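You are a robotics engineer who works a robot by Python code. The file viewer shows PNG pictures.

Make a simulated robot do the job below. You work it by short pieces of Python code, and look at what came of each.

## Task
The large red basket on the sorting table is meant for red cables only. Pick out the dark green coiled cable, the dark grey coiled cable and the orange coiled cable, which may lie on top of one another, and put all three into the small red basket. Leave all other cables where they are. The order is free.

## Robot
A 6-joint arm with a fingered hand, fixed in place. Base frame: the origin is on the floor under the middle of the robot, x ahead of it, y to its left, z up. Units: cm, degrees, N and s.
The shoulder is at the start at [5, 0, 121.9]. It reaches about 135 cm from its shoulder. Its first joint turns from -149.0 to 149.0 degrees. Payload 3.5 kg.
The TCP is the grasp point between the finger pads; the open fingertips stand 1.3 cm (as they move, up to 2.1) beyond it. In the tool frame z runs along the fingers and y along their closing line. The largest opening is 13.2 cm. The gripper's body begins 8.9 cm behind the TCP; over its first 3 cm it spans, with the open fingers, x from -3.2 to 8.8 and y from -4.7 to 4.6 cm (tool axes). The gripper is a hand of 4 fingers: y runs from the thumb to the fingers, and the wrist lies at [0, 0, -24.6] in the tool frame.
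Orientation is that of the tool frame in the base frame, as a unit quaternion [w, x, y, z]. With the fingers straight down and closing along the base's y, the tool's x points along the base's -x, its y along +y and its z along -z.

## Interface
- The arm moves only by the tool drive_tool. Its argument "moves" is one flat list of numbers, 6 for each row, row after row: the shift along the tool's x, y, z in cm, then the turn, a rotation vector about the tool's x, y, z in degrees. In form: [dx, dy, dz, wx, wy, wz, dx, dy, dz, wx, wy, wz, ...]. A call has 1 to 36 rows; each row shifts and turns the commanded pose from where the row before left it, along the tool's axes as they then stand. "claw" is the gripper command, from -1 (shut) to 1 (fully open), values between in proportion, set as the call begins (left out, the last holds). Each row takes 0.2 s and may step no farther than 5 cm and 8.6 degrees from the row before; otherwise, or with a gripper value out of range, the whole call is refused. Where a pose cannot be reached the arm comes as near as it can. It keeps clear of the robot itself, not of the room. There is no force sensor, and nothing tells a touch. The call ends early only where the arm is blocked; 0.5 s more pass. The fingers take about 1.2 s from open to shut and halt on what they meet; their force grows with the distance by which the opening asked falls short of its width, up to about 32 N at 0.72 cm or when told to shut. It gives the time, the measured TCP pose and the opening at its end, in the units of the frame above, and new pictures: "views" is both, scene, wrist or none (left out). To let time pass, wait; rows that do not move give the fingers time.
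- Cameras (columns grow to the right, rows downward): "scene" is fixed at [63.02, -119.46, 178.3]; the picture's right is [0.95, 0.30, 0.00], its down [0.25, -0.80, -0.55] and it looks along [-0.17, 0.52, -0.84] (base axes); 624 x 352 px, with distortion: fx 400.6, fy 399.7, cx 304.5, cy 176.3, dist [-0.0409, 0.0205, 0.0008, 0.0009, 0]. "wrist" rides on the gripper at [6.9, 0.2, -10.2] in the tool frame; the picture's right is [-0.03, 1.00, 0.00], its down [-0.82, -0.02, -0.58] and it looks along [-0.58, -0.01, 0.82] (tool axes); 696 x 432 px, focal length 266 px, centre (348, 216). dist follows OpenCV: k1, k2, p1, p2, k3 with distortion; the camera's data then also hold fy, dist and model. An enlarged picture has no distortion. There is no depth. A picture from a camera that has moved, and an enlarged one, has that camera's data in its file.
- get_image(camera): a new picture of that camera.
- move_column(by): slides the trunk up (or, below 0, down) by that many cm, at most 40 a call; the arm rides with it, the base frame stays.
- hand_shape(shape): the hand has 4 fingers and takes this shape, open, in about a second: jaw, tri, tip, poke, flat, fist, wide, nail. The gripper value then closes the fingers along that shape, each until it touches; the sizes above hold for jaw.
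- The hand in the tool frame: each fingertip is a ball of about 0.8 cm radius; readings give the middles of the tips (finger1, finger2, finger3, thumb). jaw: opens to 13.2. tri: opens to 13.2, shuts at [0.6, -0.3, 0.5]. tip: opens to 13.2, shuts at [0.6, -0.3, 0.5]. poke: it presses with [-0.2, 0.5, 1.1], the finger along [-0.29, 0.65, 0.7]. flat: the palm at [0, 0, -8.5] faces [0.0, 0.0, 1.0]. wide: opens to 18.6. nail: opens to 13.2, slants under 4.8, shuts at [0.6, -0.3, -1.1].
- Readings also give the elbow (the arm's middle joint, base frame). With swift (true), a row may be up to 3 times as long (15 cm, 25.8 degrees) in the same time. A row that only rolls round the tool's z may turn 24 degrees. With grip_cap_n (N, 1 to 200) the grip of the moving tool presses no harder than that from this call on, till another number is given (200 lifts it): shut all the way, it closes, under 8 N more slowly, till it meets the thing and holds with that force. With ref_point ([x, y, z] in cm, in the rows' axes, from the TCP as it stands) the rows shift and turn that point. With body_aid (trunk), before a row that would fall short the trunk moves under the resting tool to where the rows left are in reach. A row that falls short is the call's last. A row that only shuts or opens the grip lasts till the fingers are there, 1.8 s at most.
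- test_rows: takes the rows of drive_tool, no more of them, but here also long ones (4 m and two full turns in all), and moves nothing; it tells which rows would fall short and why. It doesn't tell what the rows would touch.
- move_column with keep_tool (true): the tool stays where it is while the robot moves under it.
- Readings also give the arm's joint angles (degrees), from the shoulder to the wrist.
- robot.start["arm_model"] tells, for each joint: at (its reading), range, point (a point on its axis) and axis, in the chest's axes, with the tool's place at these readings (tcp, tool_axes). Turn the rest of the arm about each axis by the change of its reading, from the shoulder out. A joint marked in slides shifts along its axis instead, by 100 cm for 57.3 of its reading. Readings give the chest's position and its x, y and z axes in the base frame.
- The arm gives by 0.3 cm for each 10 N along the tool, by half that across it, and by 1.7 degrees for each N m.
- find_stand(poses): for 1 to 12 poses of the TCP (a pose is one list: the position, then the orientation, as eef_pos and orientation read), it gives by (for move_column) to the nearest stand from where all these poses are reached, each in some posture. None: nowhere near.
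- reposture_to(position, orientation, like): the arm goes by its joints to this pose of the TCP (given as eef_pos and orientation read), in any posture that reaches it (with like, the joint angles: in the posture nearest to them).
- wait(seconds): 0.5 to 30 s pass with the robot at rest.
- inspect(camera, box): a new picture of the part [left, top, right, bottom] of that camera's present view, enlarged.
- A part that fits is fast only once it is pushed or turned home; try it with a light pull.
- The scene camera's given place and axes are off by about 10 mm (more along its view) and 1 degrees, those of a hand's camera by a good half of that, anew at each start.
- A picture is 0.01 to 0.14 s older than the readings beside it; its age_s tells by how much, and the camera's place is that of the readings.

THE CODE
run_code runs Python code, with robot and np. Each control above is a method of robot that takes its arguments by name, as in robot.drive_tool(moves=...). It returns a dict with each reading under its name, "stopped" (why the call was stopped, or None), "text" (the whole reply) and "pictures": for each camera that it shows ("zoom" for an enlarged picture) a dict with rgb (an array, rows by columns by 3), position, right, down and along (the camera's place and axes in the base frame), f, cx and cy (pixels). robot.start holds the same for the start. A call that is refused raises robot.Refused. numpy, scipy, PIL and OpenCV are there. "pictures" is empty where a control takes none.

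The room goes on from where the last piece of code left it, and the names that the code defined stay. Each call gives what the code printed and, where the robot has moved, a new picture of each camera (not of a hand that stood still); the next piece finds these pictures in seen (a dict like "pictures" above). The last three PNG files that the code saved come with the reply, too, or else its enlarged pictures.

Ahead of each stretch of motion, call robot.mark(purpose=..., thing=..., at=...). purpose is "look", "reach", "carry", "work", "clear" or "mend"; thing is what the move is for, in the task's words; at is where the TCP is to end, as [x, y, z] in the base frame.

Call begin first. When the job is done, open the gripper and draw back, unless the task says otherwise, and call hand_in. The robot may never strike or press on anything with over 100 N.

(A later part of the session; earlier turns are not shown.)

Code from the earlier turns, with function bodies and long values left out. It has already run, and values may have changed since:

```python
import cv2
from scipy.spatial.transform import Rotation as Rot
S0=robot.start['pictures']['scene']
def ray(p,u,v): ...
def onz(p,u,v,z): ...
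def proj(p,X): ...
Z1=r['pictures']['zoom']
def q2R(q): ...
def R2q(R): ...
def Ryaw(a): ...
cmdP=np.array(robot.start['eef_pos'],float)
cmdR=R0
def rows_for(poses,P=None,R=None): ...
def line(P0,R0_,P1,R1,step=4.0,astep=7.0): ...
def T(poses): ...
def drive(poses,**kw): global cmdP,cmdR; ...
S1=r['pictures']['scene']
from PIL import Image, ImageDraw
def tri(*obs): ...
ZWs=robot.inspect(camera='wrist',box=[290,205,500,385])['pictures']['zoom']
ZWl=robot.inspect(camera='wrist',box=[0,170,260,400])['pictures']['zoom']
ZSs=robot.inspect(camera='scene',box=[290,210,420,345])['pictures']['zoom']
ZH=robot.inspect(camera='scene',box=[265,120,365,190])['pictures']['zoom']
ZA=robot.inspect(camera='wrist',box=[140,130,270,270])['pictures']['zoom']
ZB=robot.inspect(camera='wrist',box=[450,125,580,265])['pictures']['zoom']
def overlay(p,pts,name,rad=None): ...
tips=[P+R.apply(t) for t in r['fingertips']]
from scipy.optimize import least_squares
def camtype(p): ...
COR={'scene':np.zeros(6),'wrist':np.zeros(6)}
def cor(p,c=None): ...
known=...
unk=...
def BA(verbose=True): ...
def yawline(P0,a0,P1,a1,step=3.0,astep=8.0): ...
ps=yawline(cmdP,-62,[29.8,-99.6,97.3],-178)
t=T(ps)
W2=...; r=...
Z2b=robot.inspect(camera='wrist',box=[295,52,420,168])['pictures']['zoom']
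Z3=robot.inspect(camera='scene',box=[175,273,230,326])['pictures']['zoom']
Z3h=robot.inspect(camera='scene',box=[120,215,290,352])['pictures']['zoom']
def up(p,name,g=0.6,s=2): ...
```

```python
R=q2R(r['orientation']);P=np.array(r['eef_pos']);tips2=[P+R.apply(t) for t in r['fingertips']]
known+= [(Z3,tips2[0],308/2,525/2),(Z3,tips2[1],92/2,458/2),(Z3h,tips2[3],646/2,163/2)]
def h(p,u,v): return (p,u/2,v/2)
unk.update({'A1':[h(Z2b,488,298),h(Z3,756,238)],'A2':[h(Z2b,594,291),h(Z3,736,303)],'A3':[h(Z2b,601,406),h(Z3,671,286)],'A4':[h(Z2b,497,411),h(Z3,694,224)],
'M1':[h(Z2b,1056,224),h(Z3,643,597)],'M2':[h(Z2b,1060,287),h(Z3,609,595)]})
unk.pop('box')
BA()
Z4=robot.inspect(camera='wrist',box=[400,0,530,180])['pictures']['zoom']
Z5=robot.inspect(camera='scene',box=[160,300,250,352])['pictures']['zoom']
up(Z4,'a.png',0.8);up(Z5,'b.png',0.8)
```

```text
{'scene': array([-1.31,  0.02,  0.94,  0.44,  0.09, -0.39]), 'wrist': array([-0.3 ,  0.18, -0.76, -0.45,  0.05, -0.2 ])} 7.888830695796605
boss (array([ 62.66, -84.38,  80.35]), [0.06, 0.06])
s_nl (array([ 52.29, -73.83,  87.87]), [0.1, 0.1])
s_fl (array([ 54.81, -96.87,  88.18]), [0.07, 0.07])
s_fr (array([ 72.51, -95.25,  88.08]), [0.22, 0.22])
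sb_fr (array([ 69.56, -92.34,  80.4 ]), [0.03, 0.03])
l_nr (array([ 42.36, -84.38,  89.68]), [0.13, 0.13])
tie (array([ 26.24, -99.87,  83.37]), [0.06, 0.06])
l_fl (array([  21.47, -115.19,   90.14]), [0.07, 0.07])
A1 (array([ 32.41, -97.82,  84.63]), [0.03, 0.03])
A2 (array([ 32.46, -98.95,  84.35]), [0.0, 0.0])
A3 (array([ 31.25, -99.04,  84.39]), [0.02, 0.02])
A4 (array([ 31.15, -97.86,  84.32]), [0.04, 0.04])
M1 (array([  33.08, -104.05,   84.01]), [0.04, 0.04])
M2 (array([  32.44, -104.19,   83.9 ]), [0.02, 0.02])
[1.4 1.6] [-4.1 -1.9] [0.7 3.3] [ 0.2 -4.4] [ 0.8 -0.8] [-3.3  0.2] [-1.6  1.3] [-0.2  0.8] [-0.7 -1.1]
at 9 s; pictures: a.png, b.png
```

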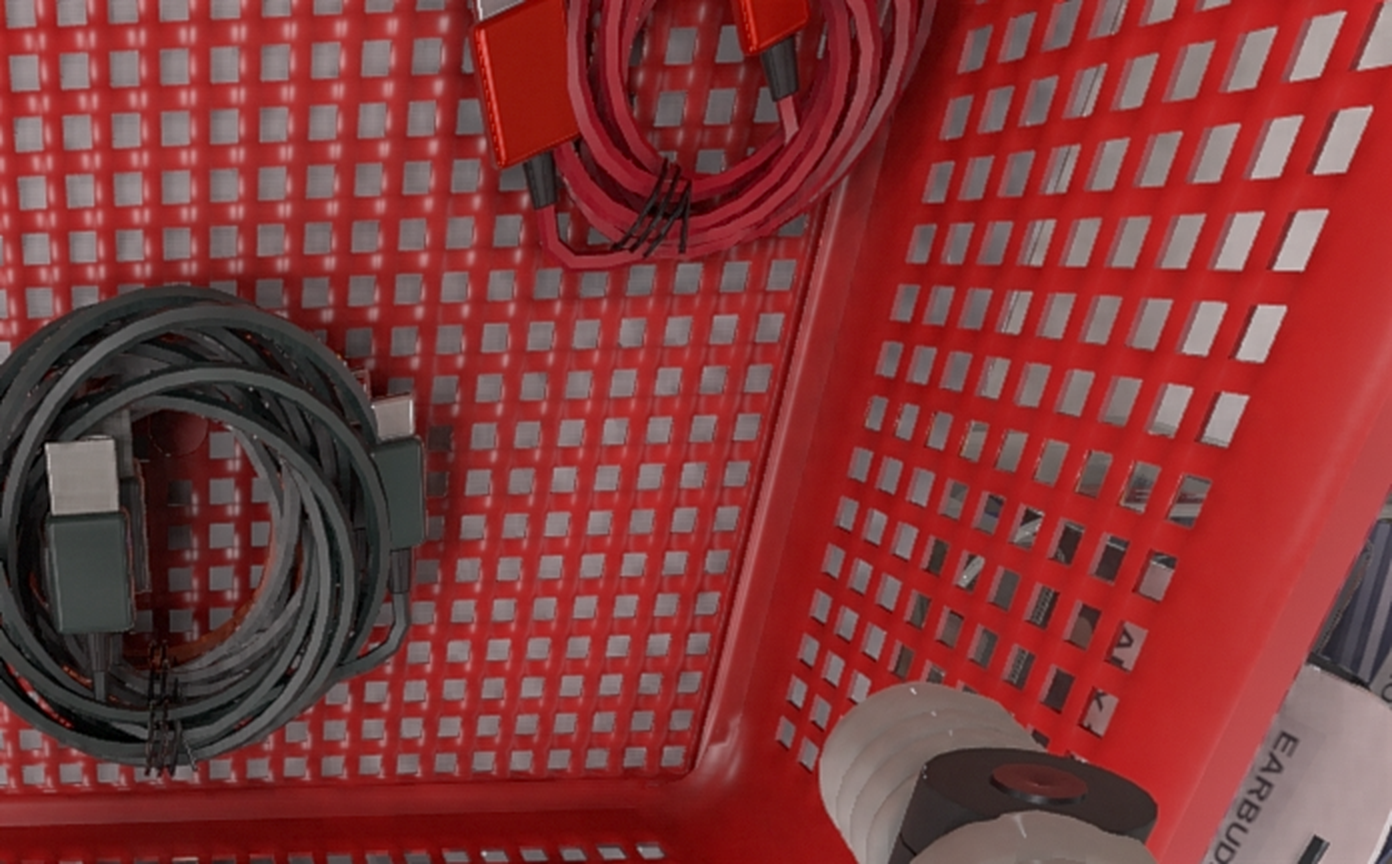

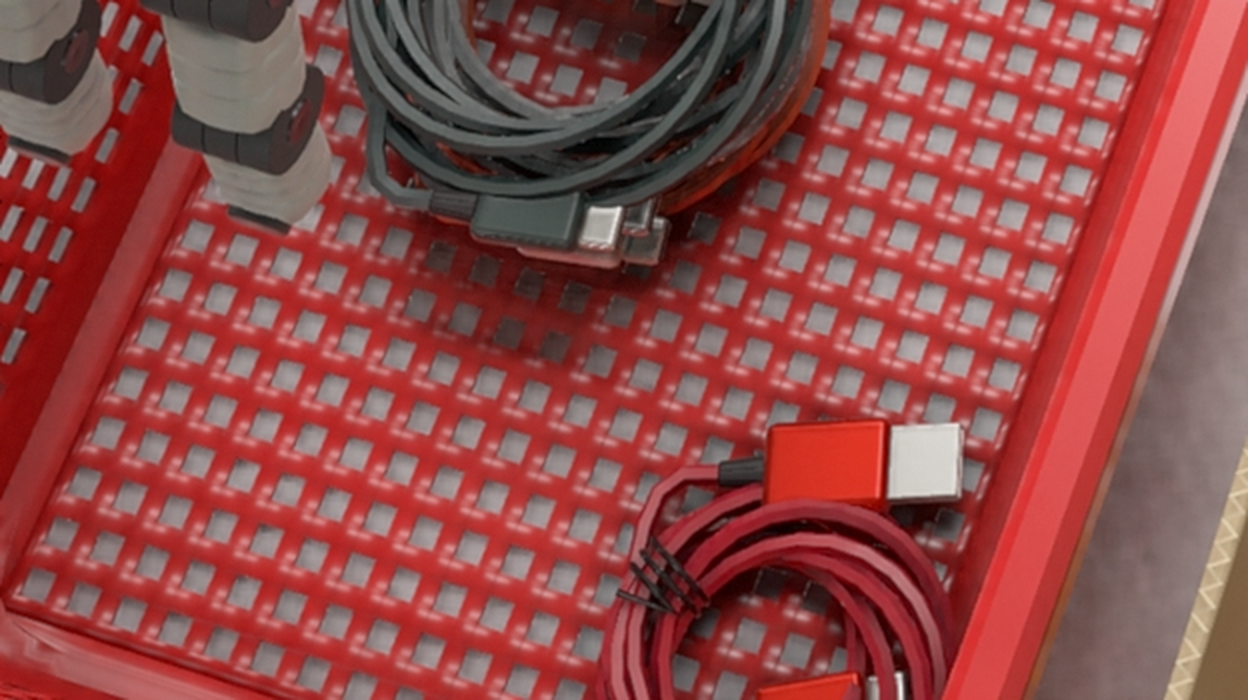

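```python
unk.update({'hole':[h(Z4,674,756),h(Z5,38,585)],'redplug':[h(Z4,499,166),h(Z5,769,426)],'redboot':[h(Z4,543,208),h(Z5,720,473)],
 'redshell':[h(Z4,478,22),h(Z5,889,425)]})
BA()
c=cor(Z2b)
out=[(315,460),(350,290),(450,150),(560,85),(690,53),(800,80),(910,135),(1000,260),(1025,450),(985,610),(870,730),(690,800),(530,775),(400,680),(335,560)]
for z in (83.0,83.5,84):
    pts=np.array([onz(c,u/2,v/2,z)[:2] for u,v in out])
    A=np.c_[2*pts,np.ones(len(pts))];s=np.linalg.lstsq(A,(pts**2).sum(1),rcond=None)[0]
    print(z,'wrist',s[:2].round(2),np.sqrt(s[2]+s[:2]@s[:2]).round(2), pts.min(0).round(2),pts.max(0).round(2))
    pts=np.array([onz(cor(Z3),u/2,v/2,z)[:2] for u,v in [(380,330),(420,210),(520,120),(640,87),(760,125),(830,210),(850,300),(810,430),(700,520),(560,548),(450,510),(400,440)]])
    A=np.c_[2*pts,np.ones(len(pts))];s=np.linalg.lstsq(A,(pts**2).sum(1),rcond=None)[0]
    print(z,'scene',s[:2].round(2),np.sqrt(s[2]+s[:2]@s[:2]).round(2))
print('micro body',[onz(c,u/2,v/2,83.9).round(2) for u,v in [(1072,292),(1078,455),(1050,590),(1030,630),(945,665)]])
print('red ring',[onz(cor(Z4),u/2,v/2,81).round(2) for u,v in [(570,268),(700,258),(800,215)]])
print('orange micro',onz(cor(Z3),690/2,610/2,81).round(2),onz(cor(Z3),690/2,610/2,81.5).round(2))
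print('grey micro',tri(h(cor(Z2b),988,186),h(cor(Z3),679,585)))
print('orange right edge',onz(cor(Z3),857/2,370/2,81).round(2))
print('orange inner',[onz(c,u/2,v/2,81).round(2) for u,v in [(838,440),(800,545),(700,610)]])
```

```text
{'scene': array([-1.35, -0.01,  0.93,  0.42,  0.11, -0.41]), 'wrist': array([-0.31,  0.16, -0.76, -0.52,  0.07, -0.17])} 8.017729535836544
boss (array([ 62.67, -84.39,  80.39]), [0.06, 0.06])
s_nl (array([ 52.29, -73.84,  87.89]), [0.09, 0.09])
s_fl (array([ 54.81, -96.88,  88.22]), [0.07, 0.07])
s_fr (array([ 72.51, -95.25,  88.14]), [0.22, 0.22])
sb_fr (array([ 69.56, -92.35,  80.46]), [0.03, 0.03])
l_nr (array([ 42.37, -84.38,  89.69]), [0.13, 0.13])
tie (array([ 26.26, -99.88,  83.38]), [0.06, 0.06])
l_fl (array([  21.48, -115.2 ,   90.15]), [0.07, 0.07])
A1 (array([ 32.39, -97.81,  84.56]), [0.02, 0.02])
A2 (array([ 32.45, -98.95,  84.31]), [0.01, 0.01])
A3 (array([ 31.23, -99.04,  84.35]), [0.0, 0.0])
A4 (array([ 31.13, -97.86,  84.27]), [0.03, 0.03])
M1 (array([  33.07, -104.05,   83.99]), [0.03, 0.03])
M2 (array([  32.43, -104.19,   83.88]), [0.0, 0.0])
hole (array([  25.05, -111.75,   80.5 ]), [0.02, 0.02])
redplug (array([  36.23, -105.56,   81.53]), [0.03, 0.03])
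redboot (array([  35.64, -106.51,   81.2 ]), [0.0, 0.0])
redshell (array([  38.18, -104.89,   81.46]), [0.02, 0.02])
[1.3 1.8] [-4.  -1.8] [0.9 3.1] [ 0.2 -4.7] [ 0.9 -0.6] [-3.2  0.2] [-1.6  1.1] [-0.2  0.6] [-0.7 -1.2] 83.0 wrist [ 30.2 -99.9] 4.36 [  25.86 -104.19] [ 34.6  -95.53]
83.0 scene [ 30.03 -99.53] 4.22
83.5 wrist [ 30.33 -99.89] 4.27 [  26.08 -104.09] [ 34.64 -95.6 ]
83.5 scene [ 30.2  -99.64] 4.2
84 wrist [ 30.46 -99.88] 4.18 [  26.3 -104. ] [ 34.69 -95.68]
84 scene [ 30.37 -99.74] 4.18
micro body [array([  32.39, -104.33,   83.9 ]), array([  30.62, -104.65,   83.9 ]), array([  29.03, -104.53,   83.9 ]), array([  28.53, -104.34,   83.9 ]), array([  28.08, -103.34,   83.9 ])]
red ring [array([  34.72, -107.23,   81.  ]), array([  34.89, -109.56,   81.  ]), array([  35.56, -111.17,   81.  ])]
orange micro [  33.03 -103.52   81.  ] [  33.18 -103.6    81.5 ]
grey micro (array([  33.25, -103.46,   82.82]), [0.05, 0.05])
orange right edge [ 34.08 -98.66  81.  ]
orange inner [array([  30.04, -102.11,   81.  ]), array([  28.68, -101.69,   81.  ]), array([  27.78, -100.36,   81.  ])]
at 9 s; pictures: none, as the robot has not moved
```

```python
robot.mark(purpose='reach',thing='stack of the dark green, dark grey and orange coiled cables',at=[30.3,-100.1,82.2])
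tgt=cmdP+np.array([30.3-29.64,-100.1+99.48,0])
r=drive([(cmdP+(tgt-cmdP)*0.5,cmdR),(tgt,cmdR)],claw=0.7)
r=robot.move_column(by=-11.0); print(r['text'])
cmdP[2]-=11.0
W3=robot.get_image(camera='wrist')['pictures']['wrist']
Z6=robot.inspect(camera='scene',box=[150,240,260,345])['pictures']['zoom']
up(Z6,'a.png',0.8)
```

```text
t: 9.4
eef_pos: [30.25, -100.19, 97.24]
orientation: [0.001, 1.0, 0.016, 0.001]
width: 11.72
shape: jaw
fingertips: [[1.82, 6.38, 0.65], [-1.78, 6.43, 0.61], [-1.76, -6.43, 0.68], [1.78, -6.57, 0.55]]
joint angles: [75.8, 0.0, 15.8, 15.8, 0.0, -89.9, 12.3]
elbow: [27.76, -90.42, 121.83]
joints allow a turn about the tool's z of: [160.0, -180.0]
trunk travel left (down, up): [-88.4, 8.6]
chest position: [0.05, -0.02, 121.78]
chest axes: [[1.0, 0.0, 0.0], [0.0, 1.0, 0.0], [0.0, 0.0, 1.0]]
t: 10.9
eef_pos: [30.24, -100.2, 86.14]
orientation: [0.001, 1.0, 0.016, 0.001]
width: 11.12
shape: jaw
fingertips: [[1.74, 6.41, 0.56], [-1.8, 6.51, 0.51], [-1.73, -6.44, 0.53], [1.8, -6.41, 0.48]]
joint angles: [75.8, 0.0, 15.8, 15.8, 0.0, -89.8, 12.3]
elbow: [27.96, -90.42, 110.92]
trunk travel left (down, up): [-77.4, 19.6]
chest position: [0.03, 0.03, 110.82]
chest axes: [[1.0, 0.0, -0.0001], [0.0, 1.0, 0.0001], [0.0001, -0.0001, 1.0]]
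at 11 s; pictures: scene, wrist, a.png
```

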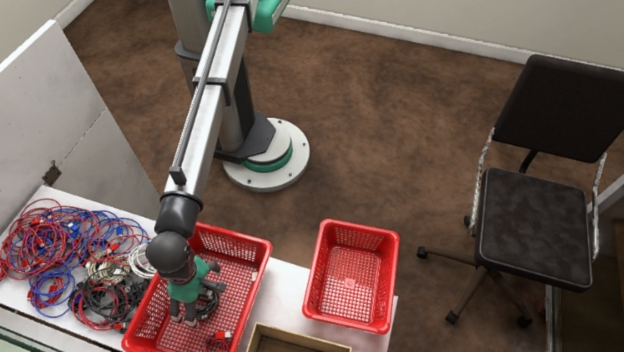

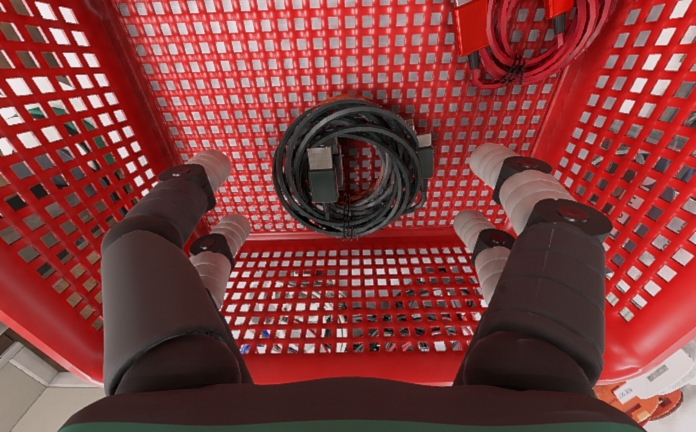

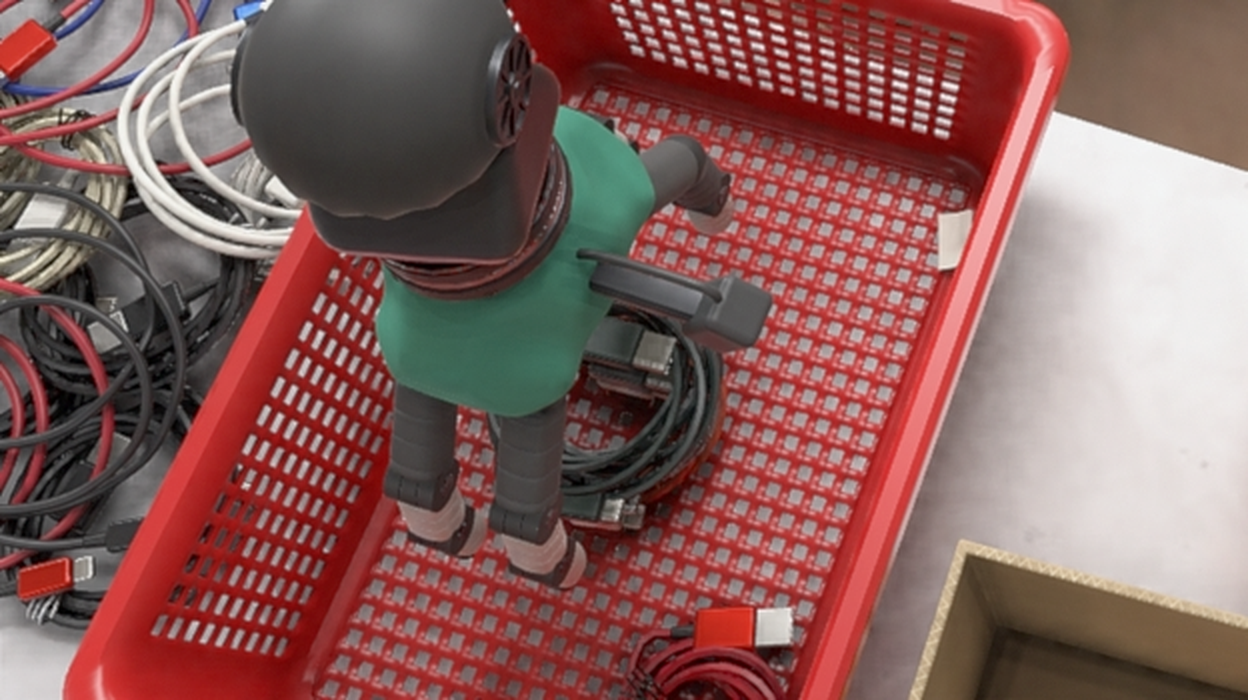

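```python
Z7=robot.inspect(camera='wrist',box=[255,90,455,250])['pictures']['zoom']
Z8=robot.inspect(camera='wrist',box=[420,0,620,250])['pictures']['zoom']
up(Z7,'a.png',0.6);up(Z8,'b.png',0.8)
for n in ['A1','A2','A3','A4','M1','M2']:
    X=tri(*[(cor(p),u,v) for p,u,v in unk[n]])[0]; print(n,(proj(cor(Z7),X)*2).round())
for n in ['hole','redplug','redboot']:
    X=tri(*[(cor(p),u,v) for p,u,v in unk[n]])[0]; print(n,(proj(cor(Z8),X)*2).round())
R=q2R(r['orientation']);P=np.array(r['eef_pos']);tips3=[P+R.apply(t) for t in r['fingertips']]
print([(proj(cor(Z6),t)*2).round() for t in tips3],[(proj(cor(Z8),t)*2).round() for t in tips3[:2]])
```

```text
A1 [445. 348.]
A2 [571. 332.]
A3 [583. 453.]
A4 [464. 458.]
M1 [1126.  259.]
M2 [1124.  322.]
hole [717. 776.]
redplug [590. 206.]
redboot [635. 250.]
[array([553., 572.]), array([455., 544.]), array([616., 192.]), array([705., 218.])] [array([691., 584.]), array([632., 791.])]
at 11 s; pictures: a.png, b.png
```

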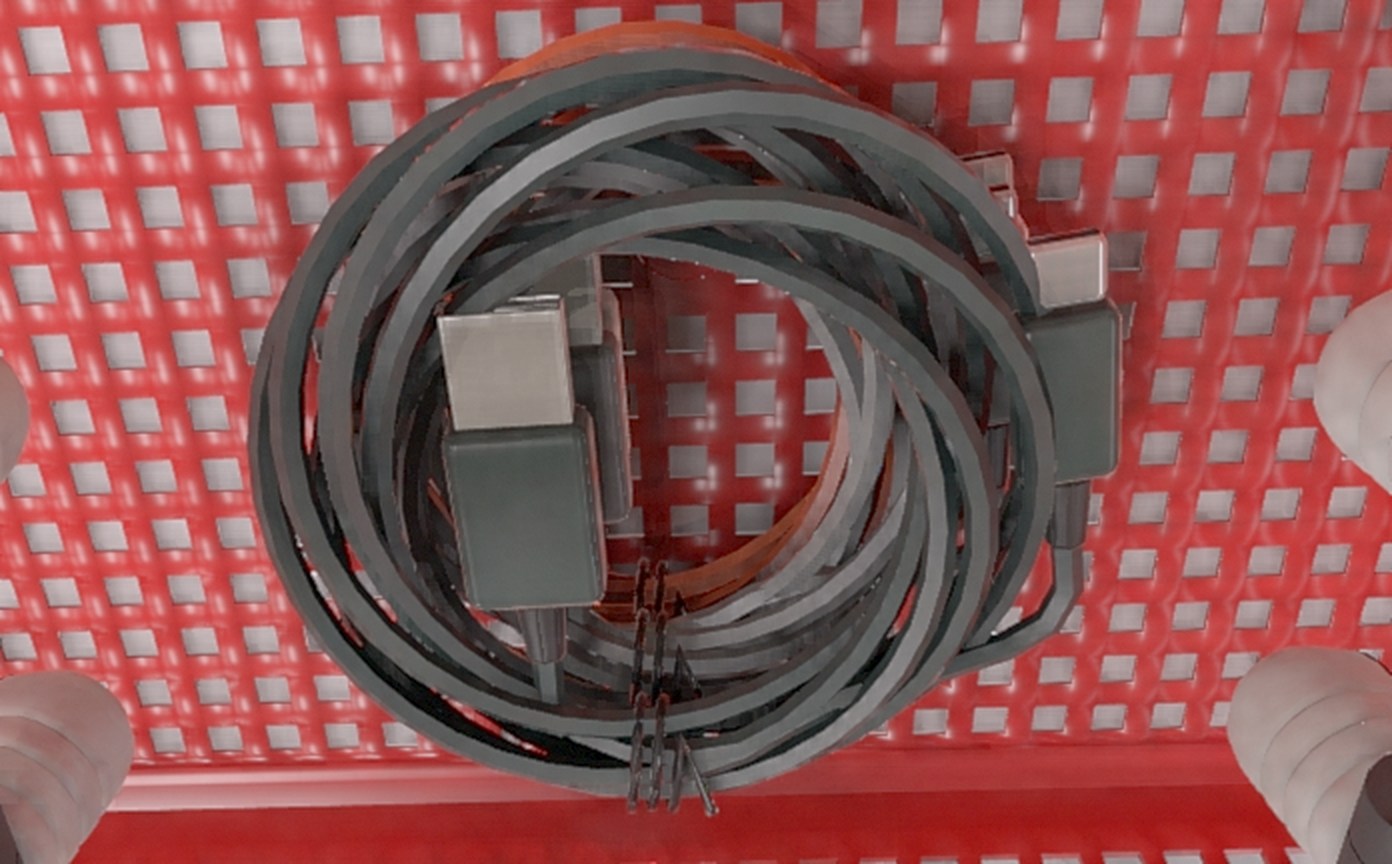

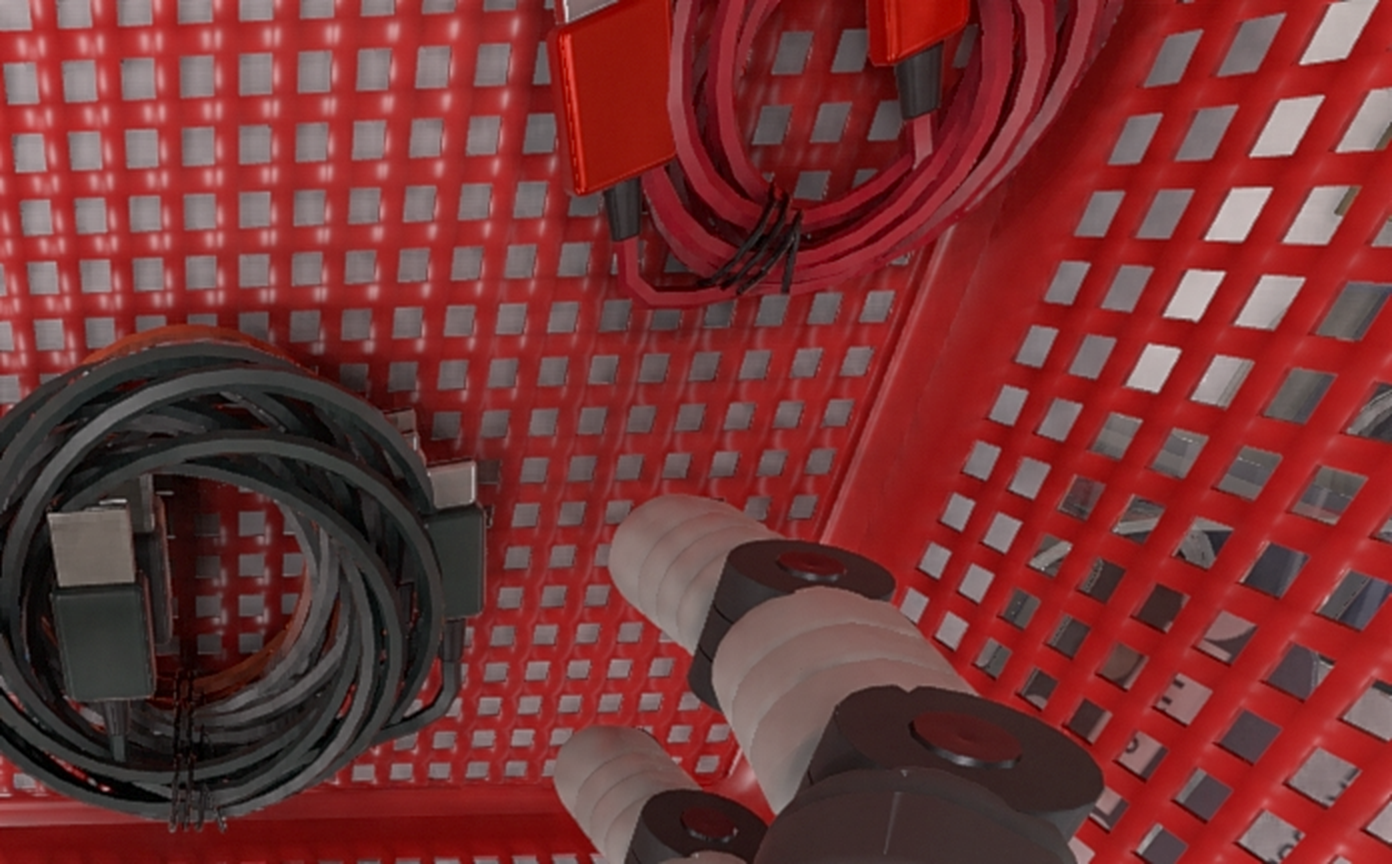

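```python
for n,o in {'A1':h(Z7,440,317),'A2':h(Z7,562,306),'A3':h(Z7,573,424),'A4':h(Z7,454,429),'M1':h(Z7,1103,233),'M2':h(Z7,1107,298),'hole':h(Z8,706,764),'redplug':h(Z8,577,194),'redboot':h(Z8,625,238)}.items():
    unk[n].append(o)
known+=[(Z8,tips3[0],681/2,562/2),(Z8,tips3[1],612/2,776/2),(Z6,tips3[0],553/2,562/2),(Z6,tips3[3],710/2,211/2)]
BA()
c=cor(Z7)
out=[(250,440),(280,290),(380,150),(520,75),(680,48),(830,85),(950,150),(1030,280),(1055,450),(1010,600),(880,725),(680,795),(500,770),(350,680),(275,560)]
for z in (83.0,83.5,84):
    pts=np.array([onz(c,u/2,v/2,z)[:2] for u,v in out])
    A=np.c_[2*pts,np.ones(len(pts))];s=np.linalg.lstsq(A,(pts**2).sum(1),rcond=None)[0]
    print(z,'wrist',s[:2].round(2),np.sqrt(s[2]+s[:2]@s[:2]).round(2), pts.min(0).round(2),pts.max(0).round(2))
print('orange edge +x',[onz(c,u/2,v/2,81).round(2) for u,v in [(490,82),(660,20),(820,75)]])
print('orange inner',[onz(c,u/2,v/2,81).round(2) for u,v in [(835,420),(780,520),(650,575)]])
print('orange micro',tri(h(c,1010,155),h(cor(Z3),697,570)),tri(h(c,1010,155),h(cor(Z3),686,614)))
print('ties',[onz(c,u/2,v/2,z).round(2) for (u,v),z in [((645,562),81.3),((645,612),82.5),((640,695),83.7)]])
```

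```text
{'scene': array([-1.02, -0.83,  0.81, -0.09, -0.09, -0.55]), 'wrist': array([-0.19,  0.29, -0.79, -0.35, -0.06, -0.27])} 20.363792012878108
boss (array([ 62.78, -84.45,  80.29]), [0.05, 0.05])
s_nl (array([ 52.37, -73.88,  87.86]), [0.07, 0.07])
s_fl (array([ 54.92, -96.92,  88.18]), [0.05, 0.05])
s_fr (array([ 72.66, -95.24,  88.07]), [0.28, 0.28])
sb_fr (array([ 69.71, -92.4 ,  80.34]), [0.01, 0.01])
l_nr (array([ 42.43, -84.47,  89.69]), [0.14, 0.14])
tie (array([  26.25, -100.08,   83.34]), [0.02, 0.02])
l_fl (array([  21.48, -115.42,   90.17]), [0.09, 0.09])
A1 (array([ 32.17, -97.76,  83.56]), [0.03, 0.06, 0.06])
A2 (array([ 32.25, -98.94,  83.42]), [0.05, 0.01, 0.06])
A3 (array([ 30.98, -99.02,  83.39]), [0.05, 0.01, 0.06])
A4 (array([ 30.87, -97.79,  83.29]), [0.04, 0.05, 0.08])
M1 (array([  32.96, -104.17,   83.32]), [0.07, 0.06, 0.08])
M2 (array([  32.32, -104.32,   83.28]), [0.06, 0.03, 0.05])
hole (array([  24.82, -112.01,   79.86]), [0.08, 0.03, 0.06])
redplug (array([  36.23, -105.69,   80.99]), [0.04, 0.08, 0.09])
redboot (array([  35.64, -106.66,   80.72]), [0.04, 0.04, 0.07])
redshell (array([  38.2 , -105.04,   81.1 ]), [0.03, 0.03])
[-2.5 -4.2] [-7.8 -7.2] [-5.9 -1.7] [-5.2 -8.8] [ 0.8 -1.1] [-3.2 -0.8] [-1.2 -1.8] [ 1.  -2.6] [-0.6 -1.8] [1.5 8.2] [7.2 5.1] [0.2 2. ] [-2.2  1.3] 83.0 wrist [ 30.12 -99.81] 4.43 [  25.67 -104.14] [ 34.58 -95.46]
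83.5 wrist [ 30.38 -99.81] 4.27 [  26.09 -103.99] [ 34.69 -95.62]
84 wrist [ 30.64 -99.81] 4.11 [  26.51 -103.84] [ 34.79 -95.77]
orange edge +x [array([ 33.81, -98.04,  81.  ]), array([ 34.44, -99.83,  81.  ]), array([  33.92, -101.53,   81.  ])]
orange inner [array([  29.95, -102.01,   81.  ]), array([  28.56, -101.42,   81.  ]), array([ 27.73, -99.77,  81.  ])]
orange micro (array([  33.45, -103.3 ,   82.54]), [0.08, 0.08]) (array([  32.98, -103.76,   80.61]), [0.03, 0.03])
ties [array([ 28.1 , -99.71,  81.3 ]), array([ 28.12, -99.72,  82.5 ]), array([ 27.75, -99.68,  83.7 ])]
at 11 s; pictures: none, as the robot has not moved
```

```python
def rect(p,z,x0,x1,y0,y1,res=0.04):
    xs=np.arange(x0,x1,res);ys=np.arange(y0,y1,res)
    X,Y=np.meshgrid(xs,ys);Pw=np.stack([X,Y,np.full_like(X,z)],-1)-p['position']
    a=Pw@p['along'];u=p['cx']+p['f']*(Pw@p['right'])/a;v=p['cy']+p['f']*(Pw@p['down'])/a
    return cv2.remap(p['rgb'],u.astype(np.float32),v.astype(np.float32),cv2.INTER_LINEAR),X,Y
from scipy.optimize import minimize
def pitch(p,z,box,excl):
    im,X,Y=rect(p,z,*box);g=im[...,1].astype(float)
    m=np.ones_like(g)
    for cx,cy,rr in excl: m*=((X-cx)**2+(Y-cy)**2>rr**2)
    m*=(im.sum(-1)>0)
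    g=(g-(g*m).sum()/m.sum())*m
    g=g[::2,::2];X=X[::2,::2];Y=Y[::2,::2]
    out=[]
    for ax in (0,1):
        best=None
        for k in np.arange(0.8,1.4,0.02):
            for t in np.arange(-6,7,1.5):
                a=np.radians(t+90*ax);v=abs((g*np.exp(-2j*np.pi*k*(np.cos(a)*X+np.sin(a)*Y))).sum())
                if best is None or v>best[0]: best=(v,k,a)
        s=minimize(lambda q:-abs((g*np.exp(-2j*np.pi*(q[0]*X+q[1]*Y))).sum()),[best[1]*np.cos(best[2]),best[1]*np.sin(best[2])],method='Nelder-Mead',options=dict(xatol=1e-4,fatol=1,initial_simplex=np.array([best[1]*np.cos(best[2]),best[1]*np.sin(best[2])])+np.array([[0,0],[.01,0],[0,.01]])))
        out.append((round(1/np.linalg.norm(s.x),4),round(np.degrees(np.arctan2(s.x[1],s.x[0])),2)))
    return out
box=(31,38.5,-104,-89)
for z in (79.5,80,80.5):
    print(z,pitch(cor(W2),z,box,[(29.5,-99.8,6.0)]),pitch(cor(W3),z,box,[(29.5,-99.8,6.0)]))
print(cor(W2)['position'],cor(W3)['position'],W2['position'],W3['position'])
ZT1=robot.inspect(camera='wrist',box=[175,135,285,265])['pictures']['zoom']
ZT2=robot.inspect(camera='wrist',box=[420,130,530,260])['pictures']['zoom']
overlay(cor(ZT1),tips3,'a.png',0.8);overlay(cor(ZT2),tips3,'b.png',0.8)
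```

```text
79.5 [(np.float64(0.9007), np.float64(2.28)), (np.float64(0.901), np.float64(92.23))] [(np.float64(0.9159), np.float64(2.3)), (np.float64(0.9129), np.float64(92.31))]
80 [(np.float64(0.886), np.float64(2.29)), (np.float64(0.8844), np.float64(92.12))] [(np.float64(0.8915), np.float64(2.33)), (np.float64(0.8866), np.float64(92.33))]
80.5 [(np.float64(0.8706), np.float64(2.29)), (np.float64(0.8694), np.float64(92.12))] [(np.float64(0.8634), np.float64(2.34)), (np.float64(0.8622), np.float64(92.31))]
[ 36.76875045 -99.41986261 108.19441715] [ 37.4976888  -99.8178121   97.08426701] [ 36.55 -99.61 107.38] [  37.28 -100.01   96.27]
at 11 s; pictures: a.png, b.png
```

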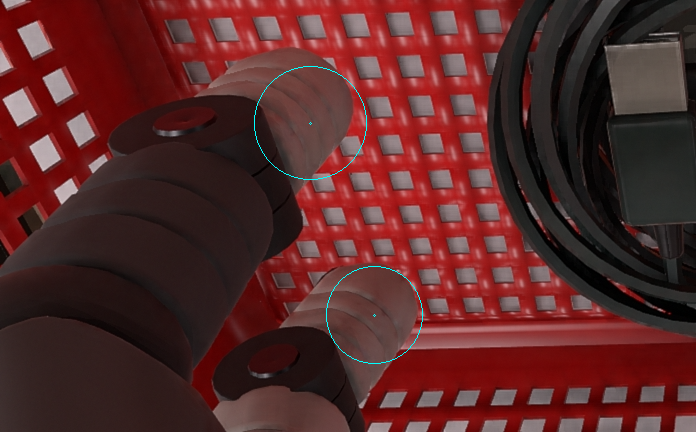

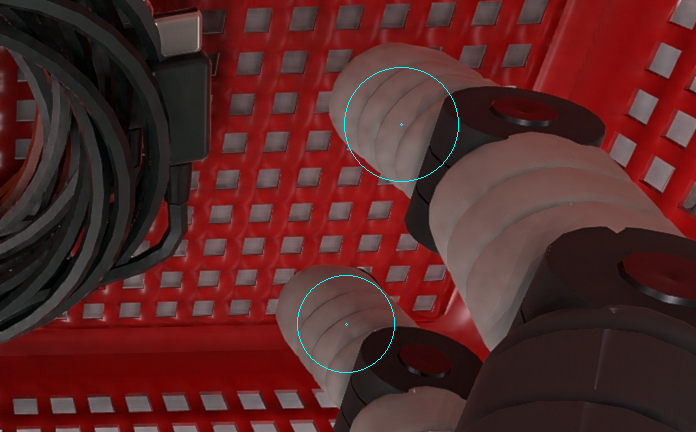

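```python
robot.mark(purpose='reach',thing='stack of the dark green, dark grey and orange coiled cables',at=[30.25,-100.2,81.55])
r=robot.move_column(by=-4.6); print(r['text']); cmdP[2]-=4.6
if not r['stopped']:
    r=robot.drive_tool(moves=[0]*6,claw=-1,grip_cap_n=12,views='both'); print(r['text'])
    W4=r['pictures']['wrist']
    Z9=robot.inspect(camera='wrist',box=[190,100,510,300])['pictures']['zoom']
    Z10=robot.inspect(camera='scene',box=[160,255,250,340])['pictures']['zoom']
    up(Z9,'a.png',0.6);up(Z10,'b.png',0.7)
```

```text
t: 12.1
eef_pos: [30.23, -100.02, 81.57]
orientation: [0.001, 1.0, 0.016, 0.001]
width: 11.12
shape: jaw
fingertips: [[1.74, 6.41, 0.56], [-1.8, 6.51, 0.51], [-1.73, -6.44, 0.53], [1.8, -6.41, 0.48]]
joint angles: [75.8, 0.0, 15.8, 15.8, 0.0, -89.9, 12.3]
elbow: [27.71, -90.41, 106.27]
trunk travel left (down, up): [-72.8, 24.2]
chest position: [-0.13, 0.06, 106.36]
chest axes: [[1.0, 0.0, 0.0], [0.0, 1.0, -0.0001], [0.0, 0.0001, 1.0]]
t: 14.9
eef_pos: [30.23, -99.99, 81.59]
orientation: [0.002, 1.0, 0.016, 0.0]
width: 6.56
shape: jaw
fingertips: [[1.83, 4.37, 0.47], [-1.78, 3.84, 0.53], [-1.81, -4.28, 0.48], [1.9, -4.01, 0.51]]
joint angles: [75.8, 0.0, 15.8, 15.8, 0.0, -89.8, 12.3]
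elbow: [27.68, -90.39, 106.24]
joints allow a turn about the tool's z of: [160.0, -180.0]
trunk travel left (down, up): [-72.8, 24.2]
chest position: [-0.14, 0.07, 106.36]
chest axes: [[1.0, 0.0, 0.0001], [0.0, 1.0, -0.0002], [-0.0001, 0.0002, 1.0]]
at 15 s; pictures: scene, wrist, a.png, b.png
```

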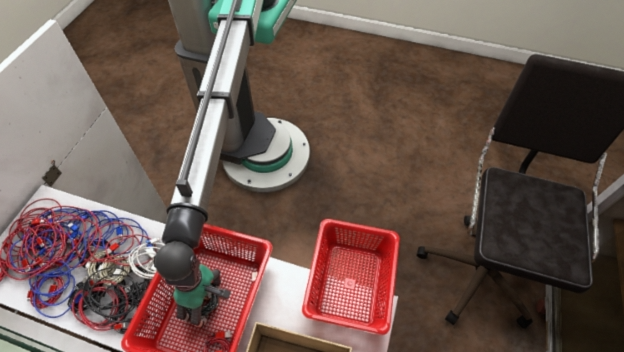

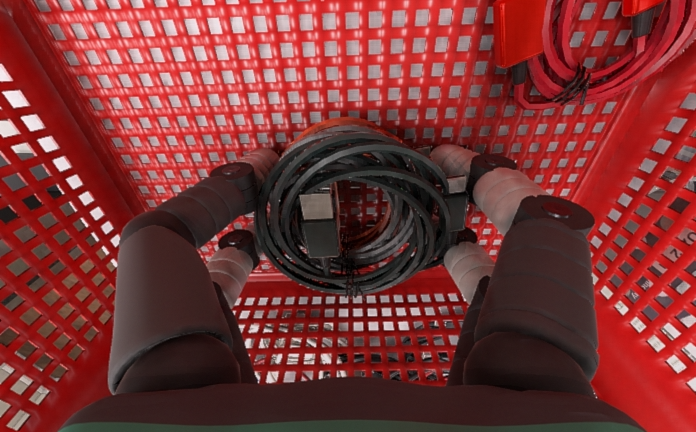

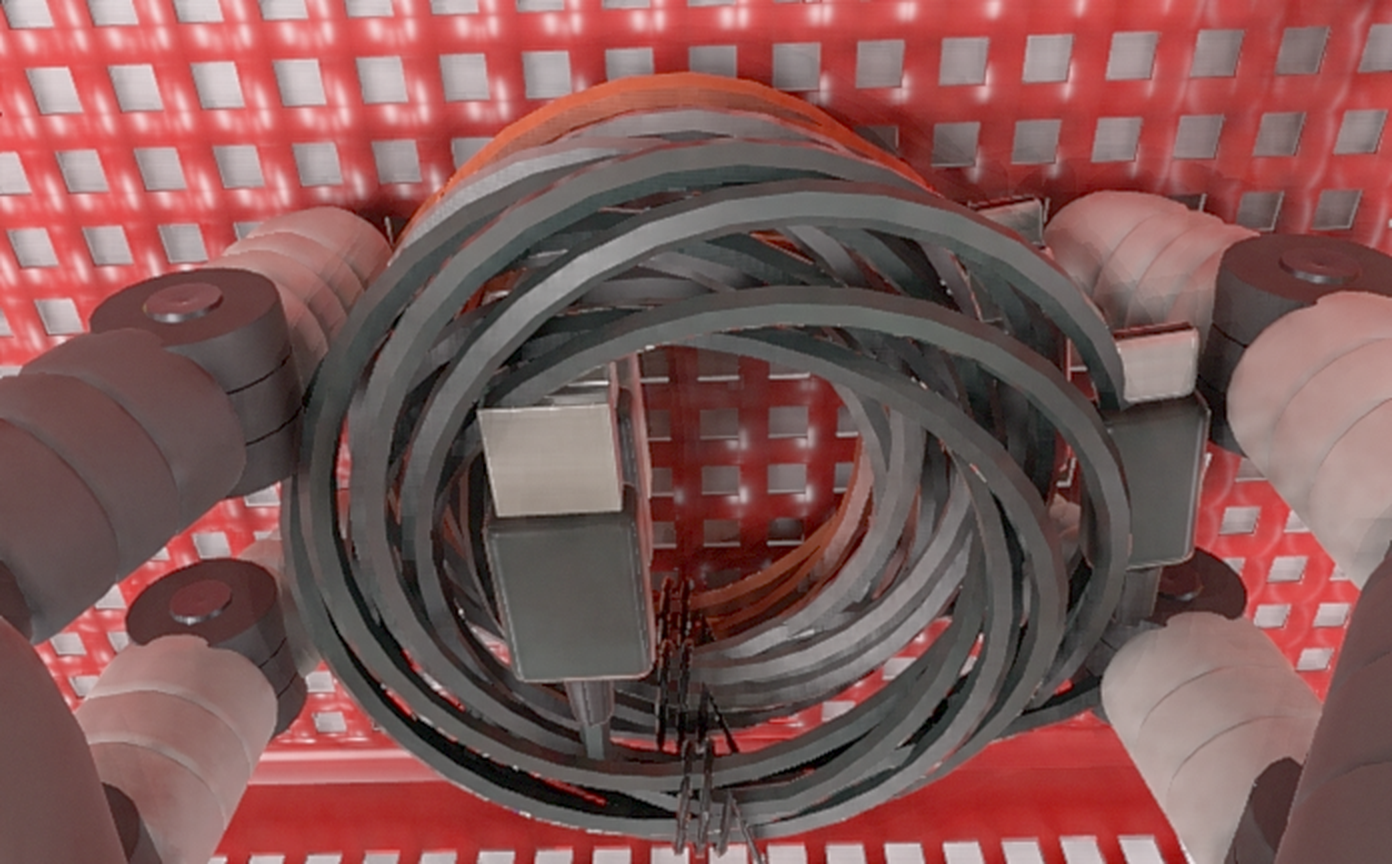

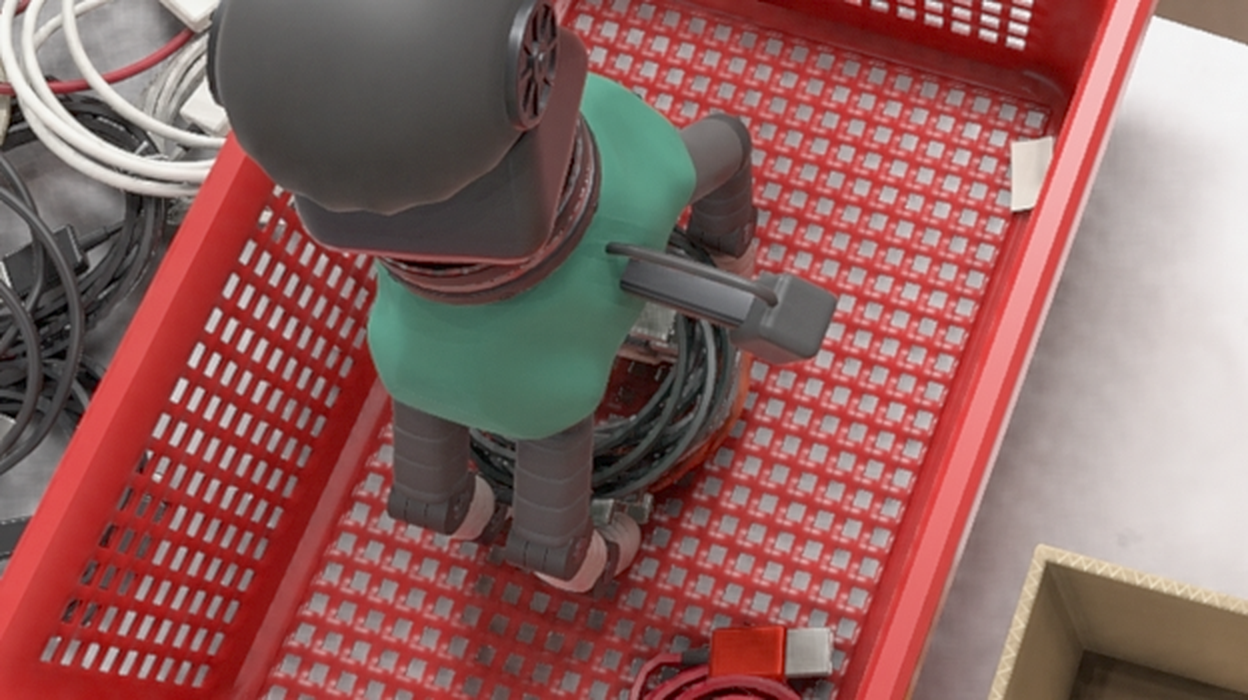

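```python
robot.mark(purpose='carry',thing='dark green, dark grey and orange coiled cables',at=[30.25,-100.0,94.5])
r=robot.move_column(by=13.0); print(r['text']); cmdP[2]+=13.0
W5=robot.get_image(camera='wrist')['pictures']['wrist']
Z11=robot.inspect(camera='wrist',box=[190,80,510,300])['pictures']['zoom']
Z12=robot.inspect(camera='scene',box=[140,250,250,345])['pictures']['zoom']
up(Z11,'a.png',0.6);up(Z12,'b.png',0.7)
```

```text
t: 16.7
eef_pos: [30.32, -100.1, 94.76]
orientation: [0.001, 1.0, 0.016, 0.001]
width: 6.55
shape: jaw
fingertips: [[1.83, 4.37, 0.47], [-1.78, 3.84, 0.53], [-1.81, -4.28, 0.48], [1.9, -4.01, 0.51]]
joint angles: [75.8, 0.0, 15.8, 15.8, 0.1, -89.8, 12.3]
elbow: [27.78, -90.33, 119.29]
trunk travel left (down, up): [-85.8, 11.2]
chest position: [-0.05, 0.0, 119.38]
chest axes: [[1.0, 0.0, 0.0], [0.0, 1.0, 0.0], [0.0, 0.0, 1.0]]
at 17 s; pictures: scene, wrist, a.png, b.png
```

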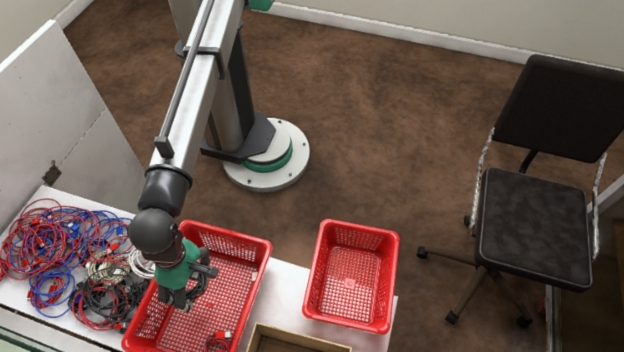

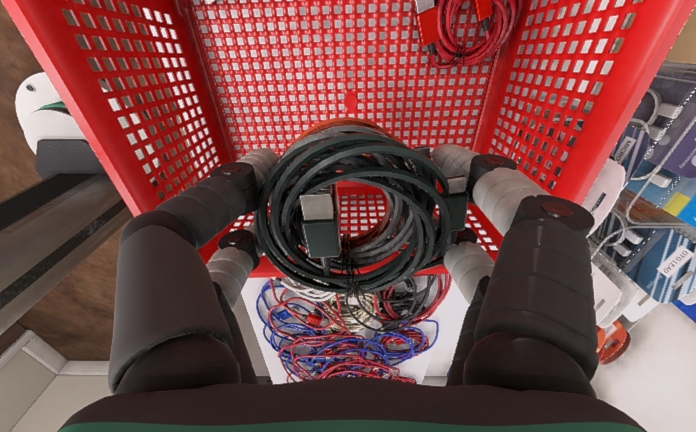

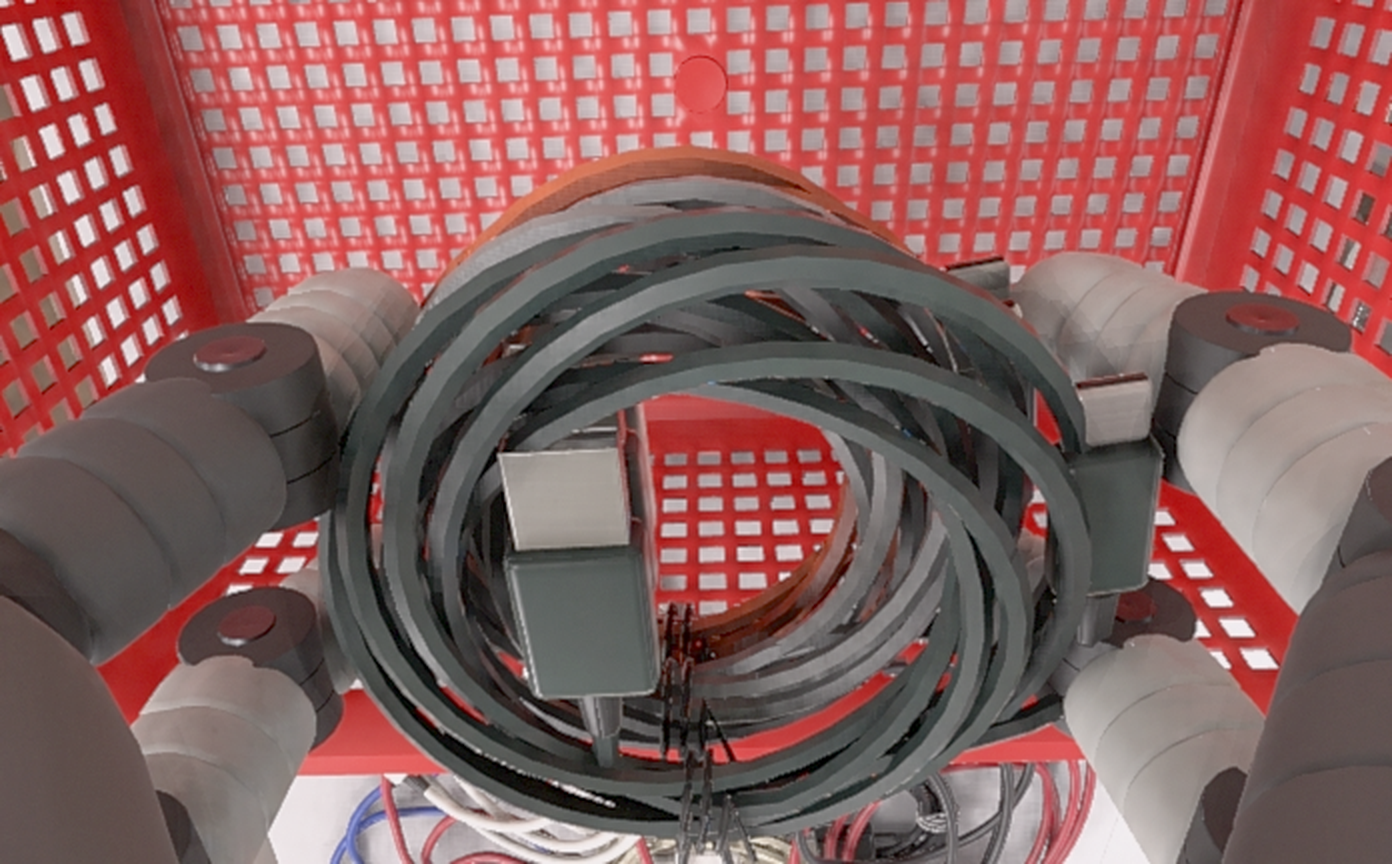

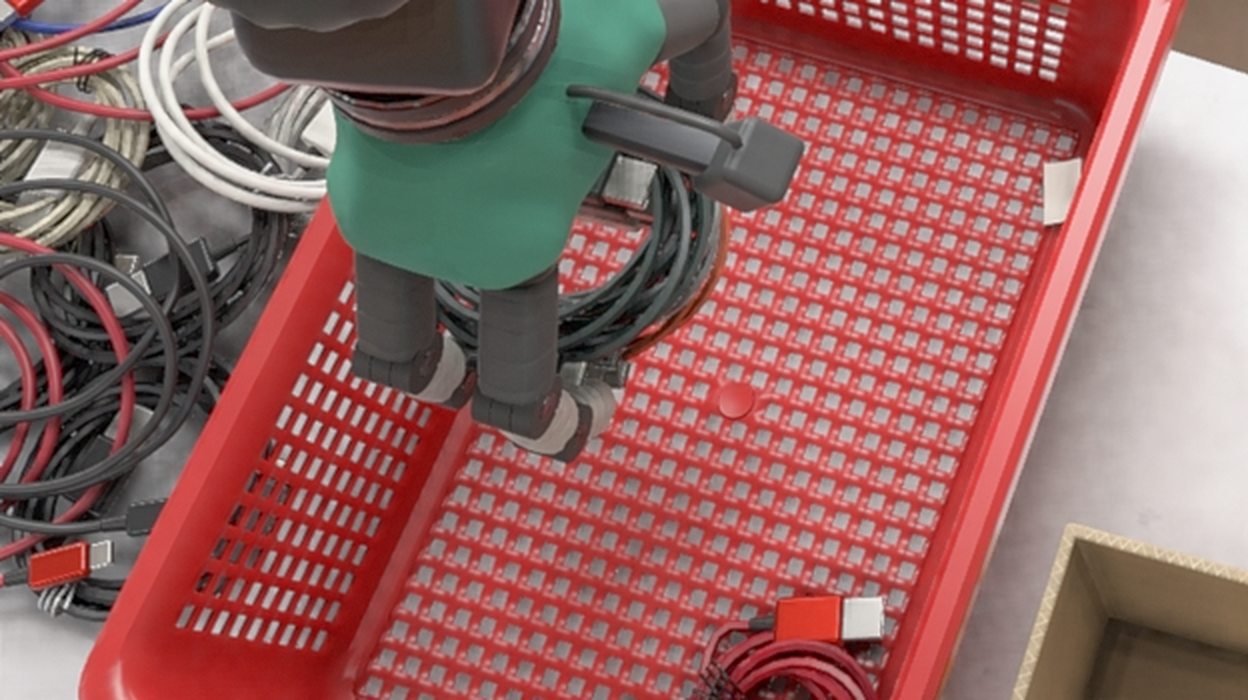

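```python
def tool_plane(p,rd,u,v,axis,val):
    R=q2R(rd['orientation']);P=np.array(rd['eef_pos']);o,d=ray(cor(p),u,v)
    o=R.inv().apply(o-P);d=R.inv().apply(d);return (o+d*(val-o[axis])/d[axis]).round(2)
rd3={'orientation':[0.001,1.0,0.016,0.001],'eef_pos':[30.24,-100.2,86.14]}
print('open 11.1: DIP cap',tool_plane(W3,rd3,526,162,0,2.75),'PIP cap',tool_plane(W3,rd3,572,212,0,2.85),'PIP outer',tool_plane(W3,rd3,612,224,0,2.8),'thumb outer',tool_plane(W3,rd3,101,250,0,2.3))
print('open 6.6: DIP cap',tool_plane(W5,r,491,160,0,2.75),'PIP cap',tool_plane(W5,r,557,208,0,2.85),'PIP outer',tool_plane(W5,r,595,219,0,2.8))
print('green plug',tool_plane(Z11,r,1160/2,445/2,2,-2.0),tool_plane(Z11,r,1145/2,588/2,2,-2.0),'ring',tool_plane(Z11,r,322/2,540/2,2,-1.8),tool_plane(Z11,r,1085/2,520/2,2,-1.8))
print('orange',tool_plane(Z11,r,690/2,147/2,2,0.7))
ZS=robot.inspect(camera='scene',box=[290,210,420,345])['pictures']['zoom'];up(ZS,'a.png',0.8)
c=cor(ZS)
print('table edge',onz(c,93,121,80).round(2),onz(c,196,153,80).round(2),onz(c,421,223,80).round(2))
print('boss',onz(c,298,189,80.3).round(2))
print('floor corners',[onz(c,u,v,80.4).round(2)[:2] for u,v in [(252,94),(372,117),(350,293),(220,265)]])
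```

```text
open 11.1: DIP cap [ 2.75  6.77 -1.1 ] PIP cap [ 2.85  6.11 -4.7 ] PIP outer [ 2.8   6.84 -5.22] thumb outer [ 2.3  -7.23 -5.42]
open 6.6: DIP cap [ 2.75  5.57 -1.15] PIP cap [ 2.85  5.87 -4.71] PIP outer [ 2.8   6.61 -5.19]
green plug [ 1.77  4.6  -2.  ] [-0.06  4.87 -2.  ] ring [ 0.63 -4.12 -1.8 ] [ 0.73  4.12 -1.8 ]
orange [ 4.02 -0.04  0.7 ]
table edge [ 41.34 -84.1   80.  ] [ 52.22 -84.03  80.  ] [ 74.73 -83.89  80.  ]
boss [ 62.74 -84.48  80.3 ]
floor corners [array([ 55.78, -76.43]), array([ 67.95, -75.02]), array([ 69.72, -92.41]), array([ 57.67, -93.75])]
at 17 s; pictures: a.png
```

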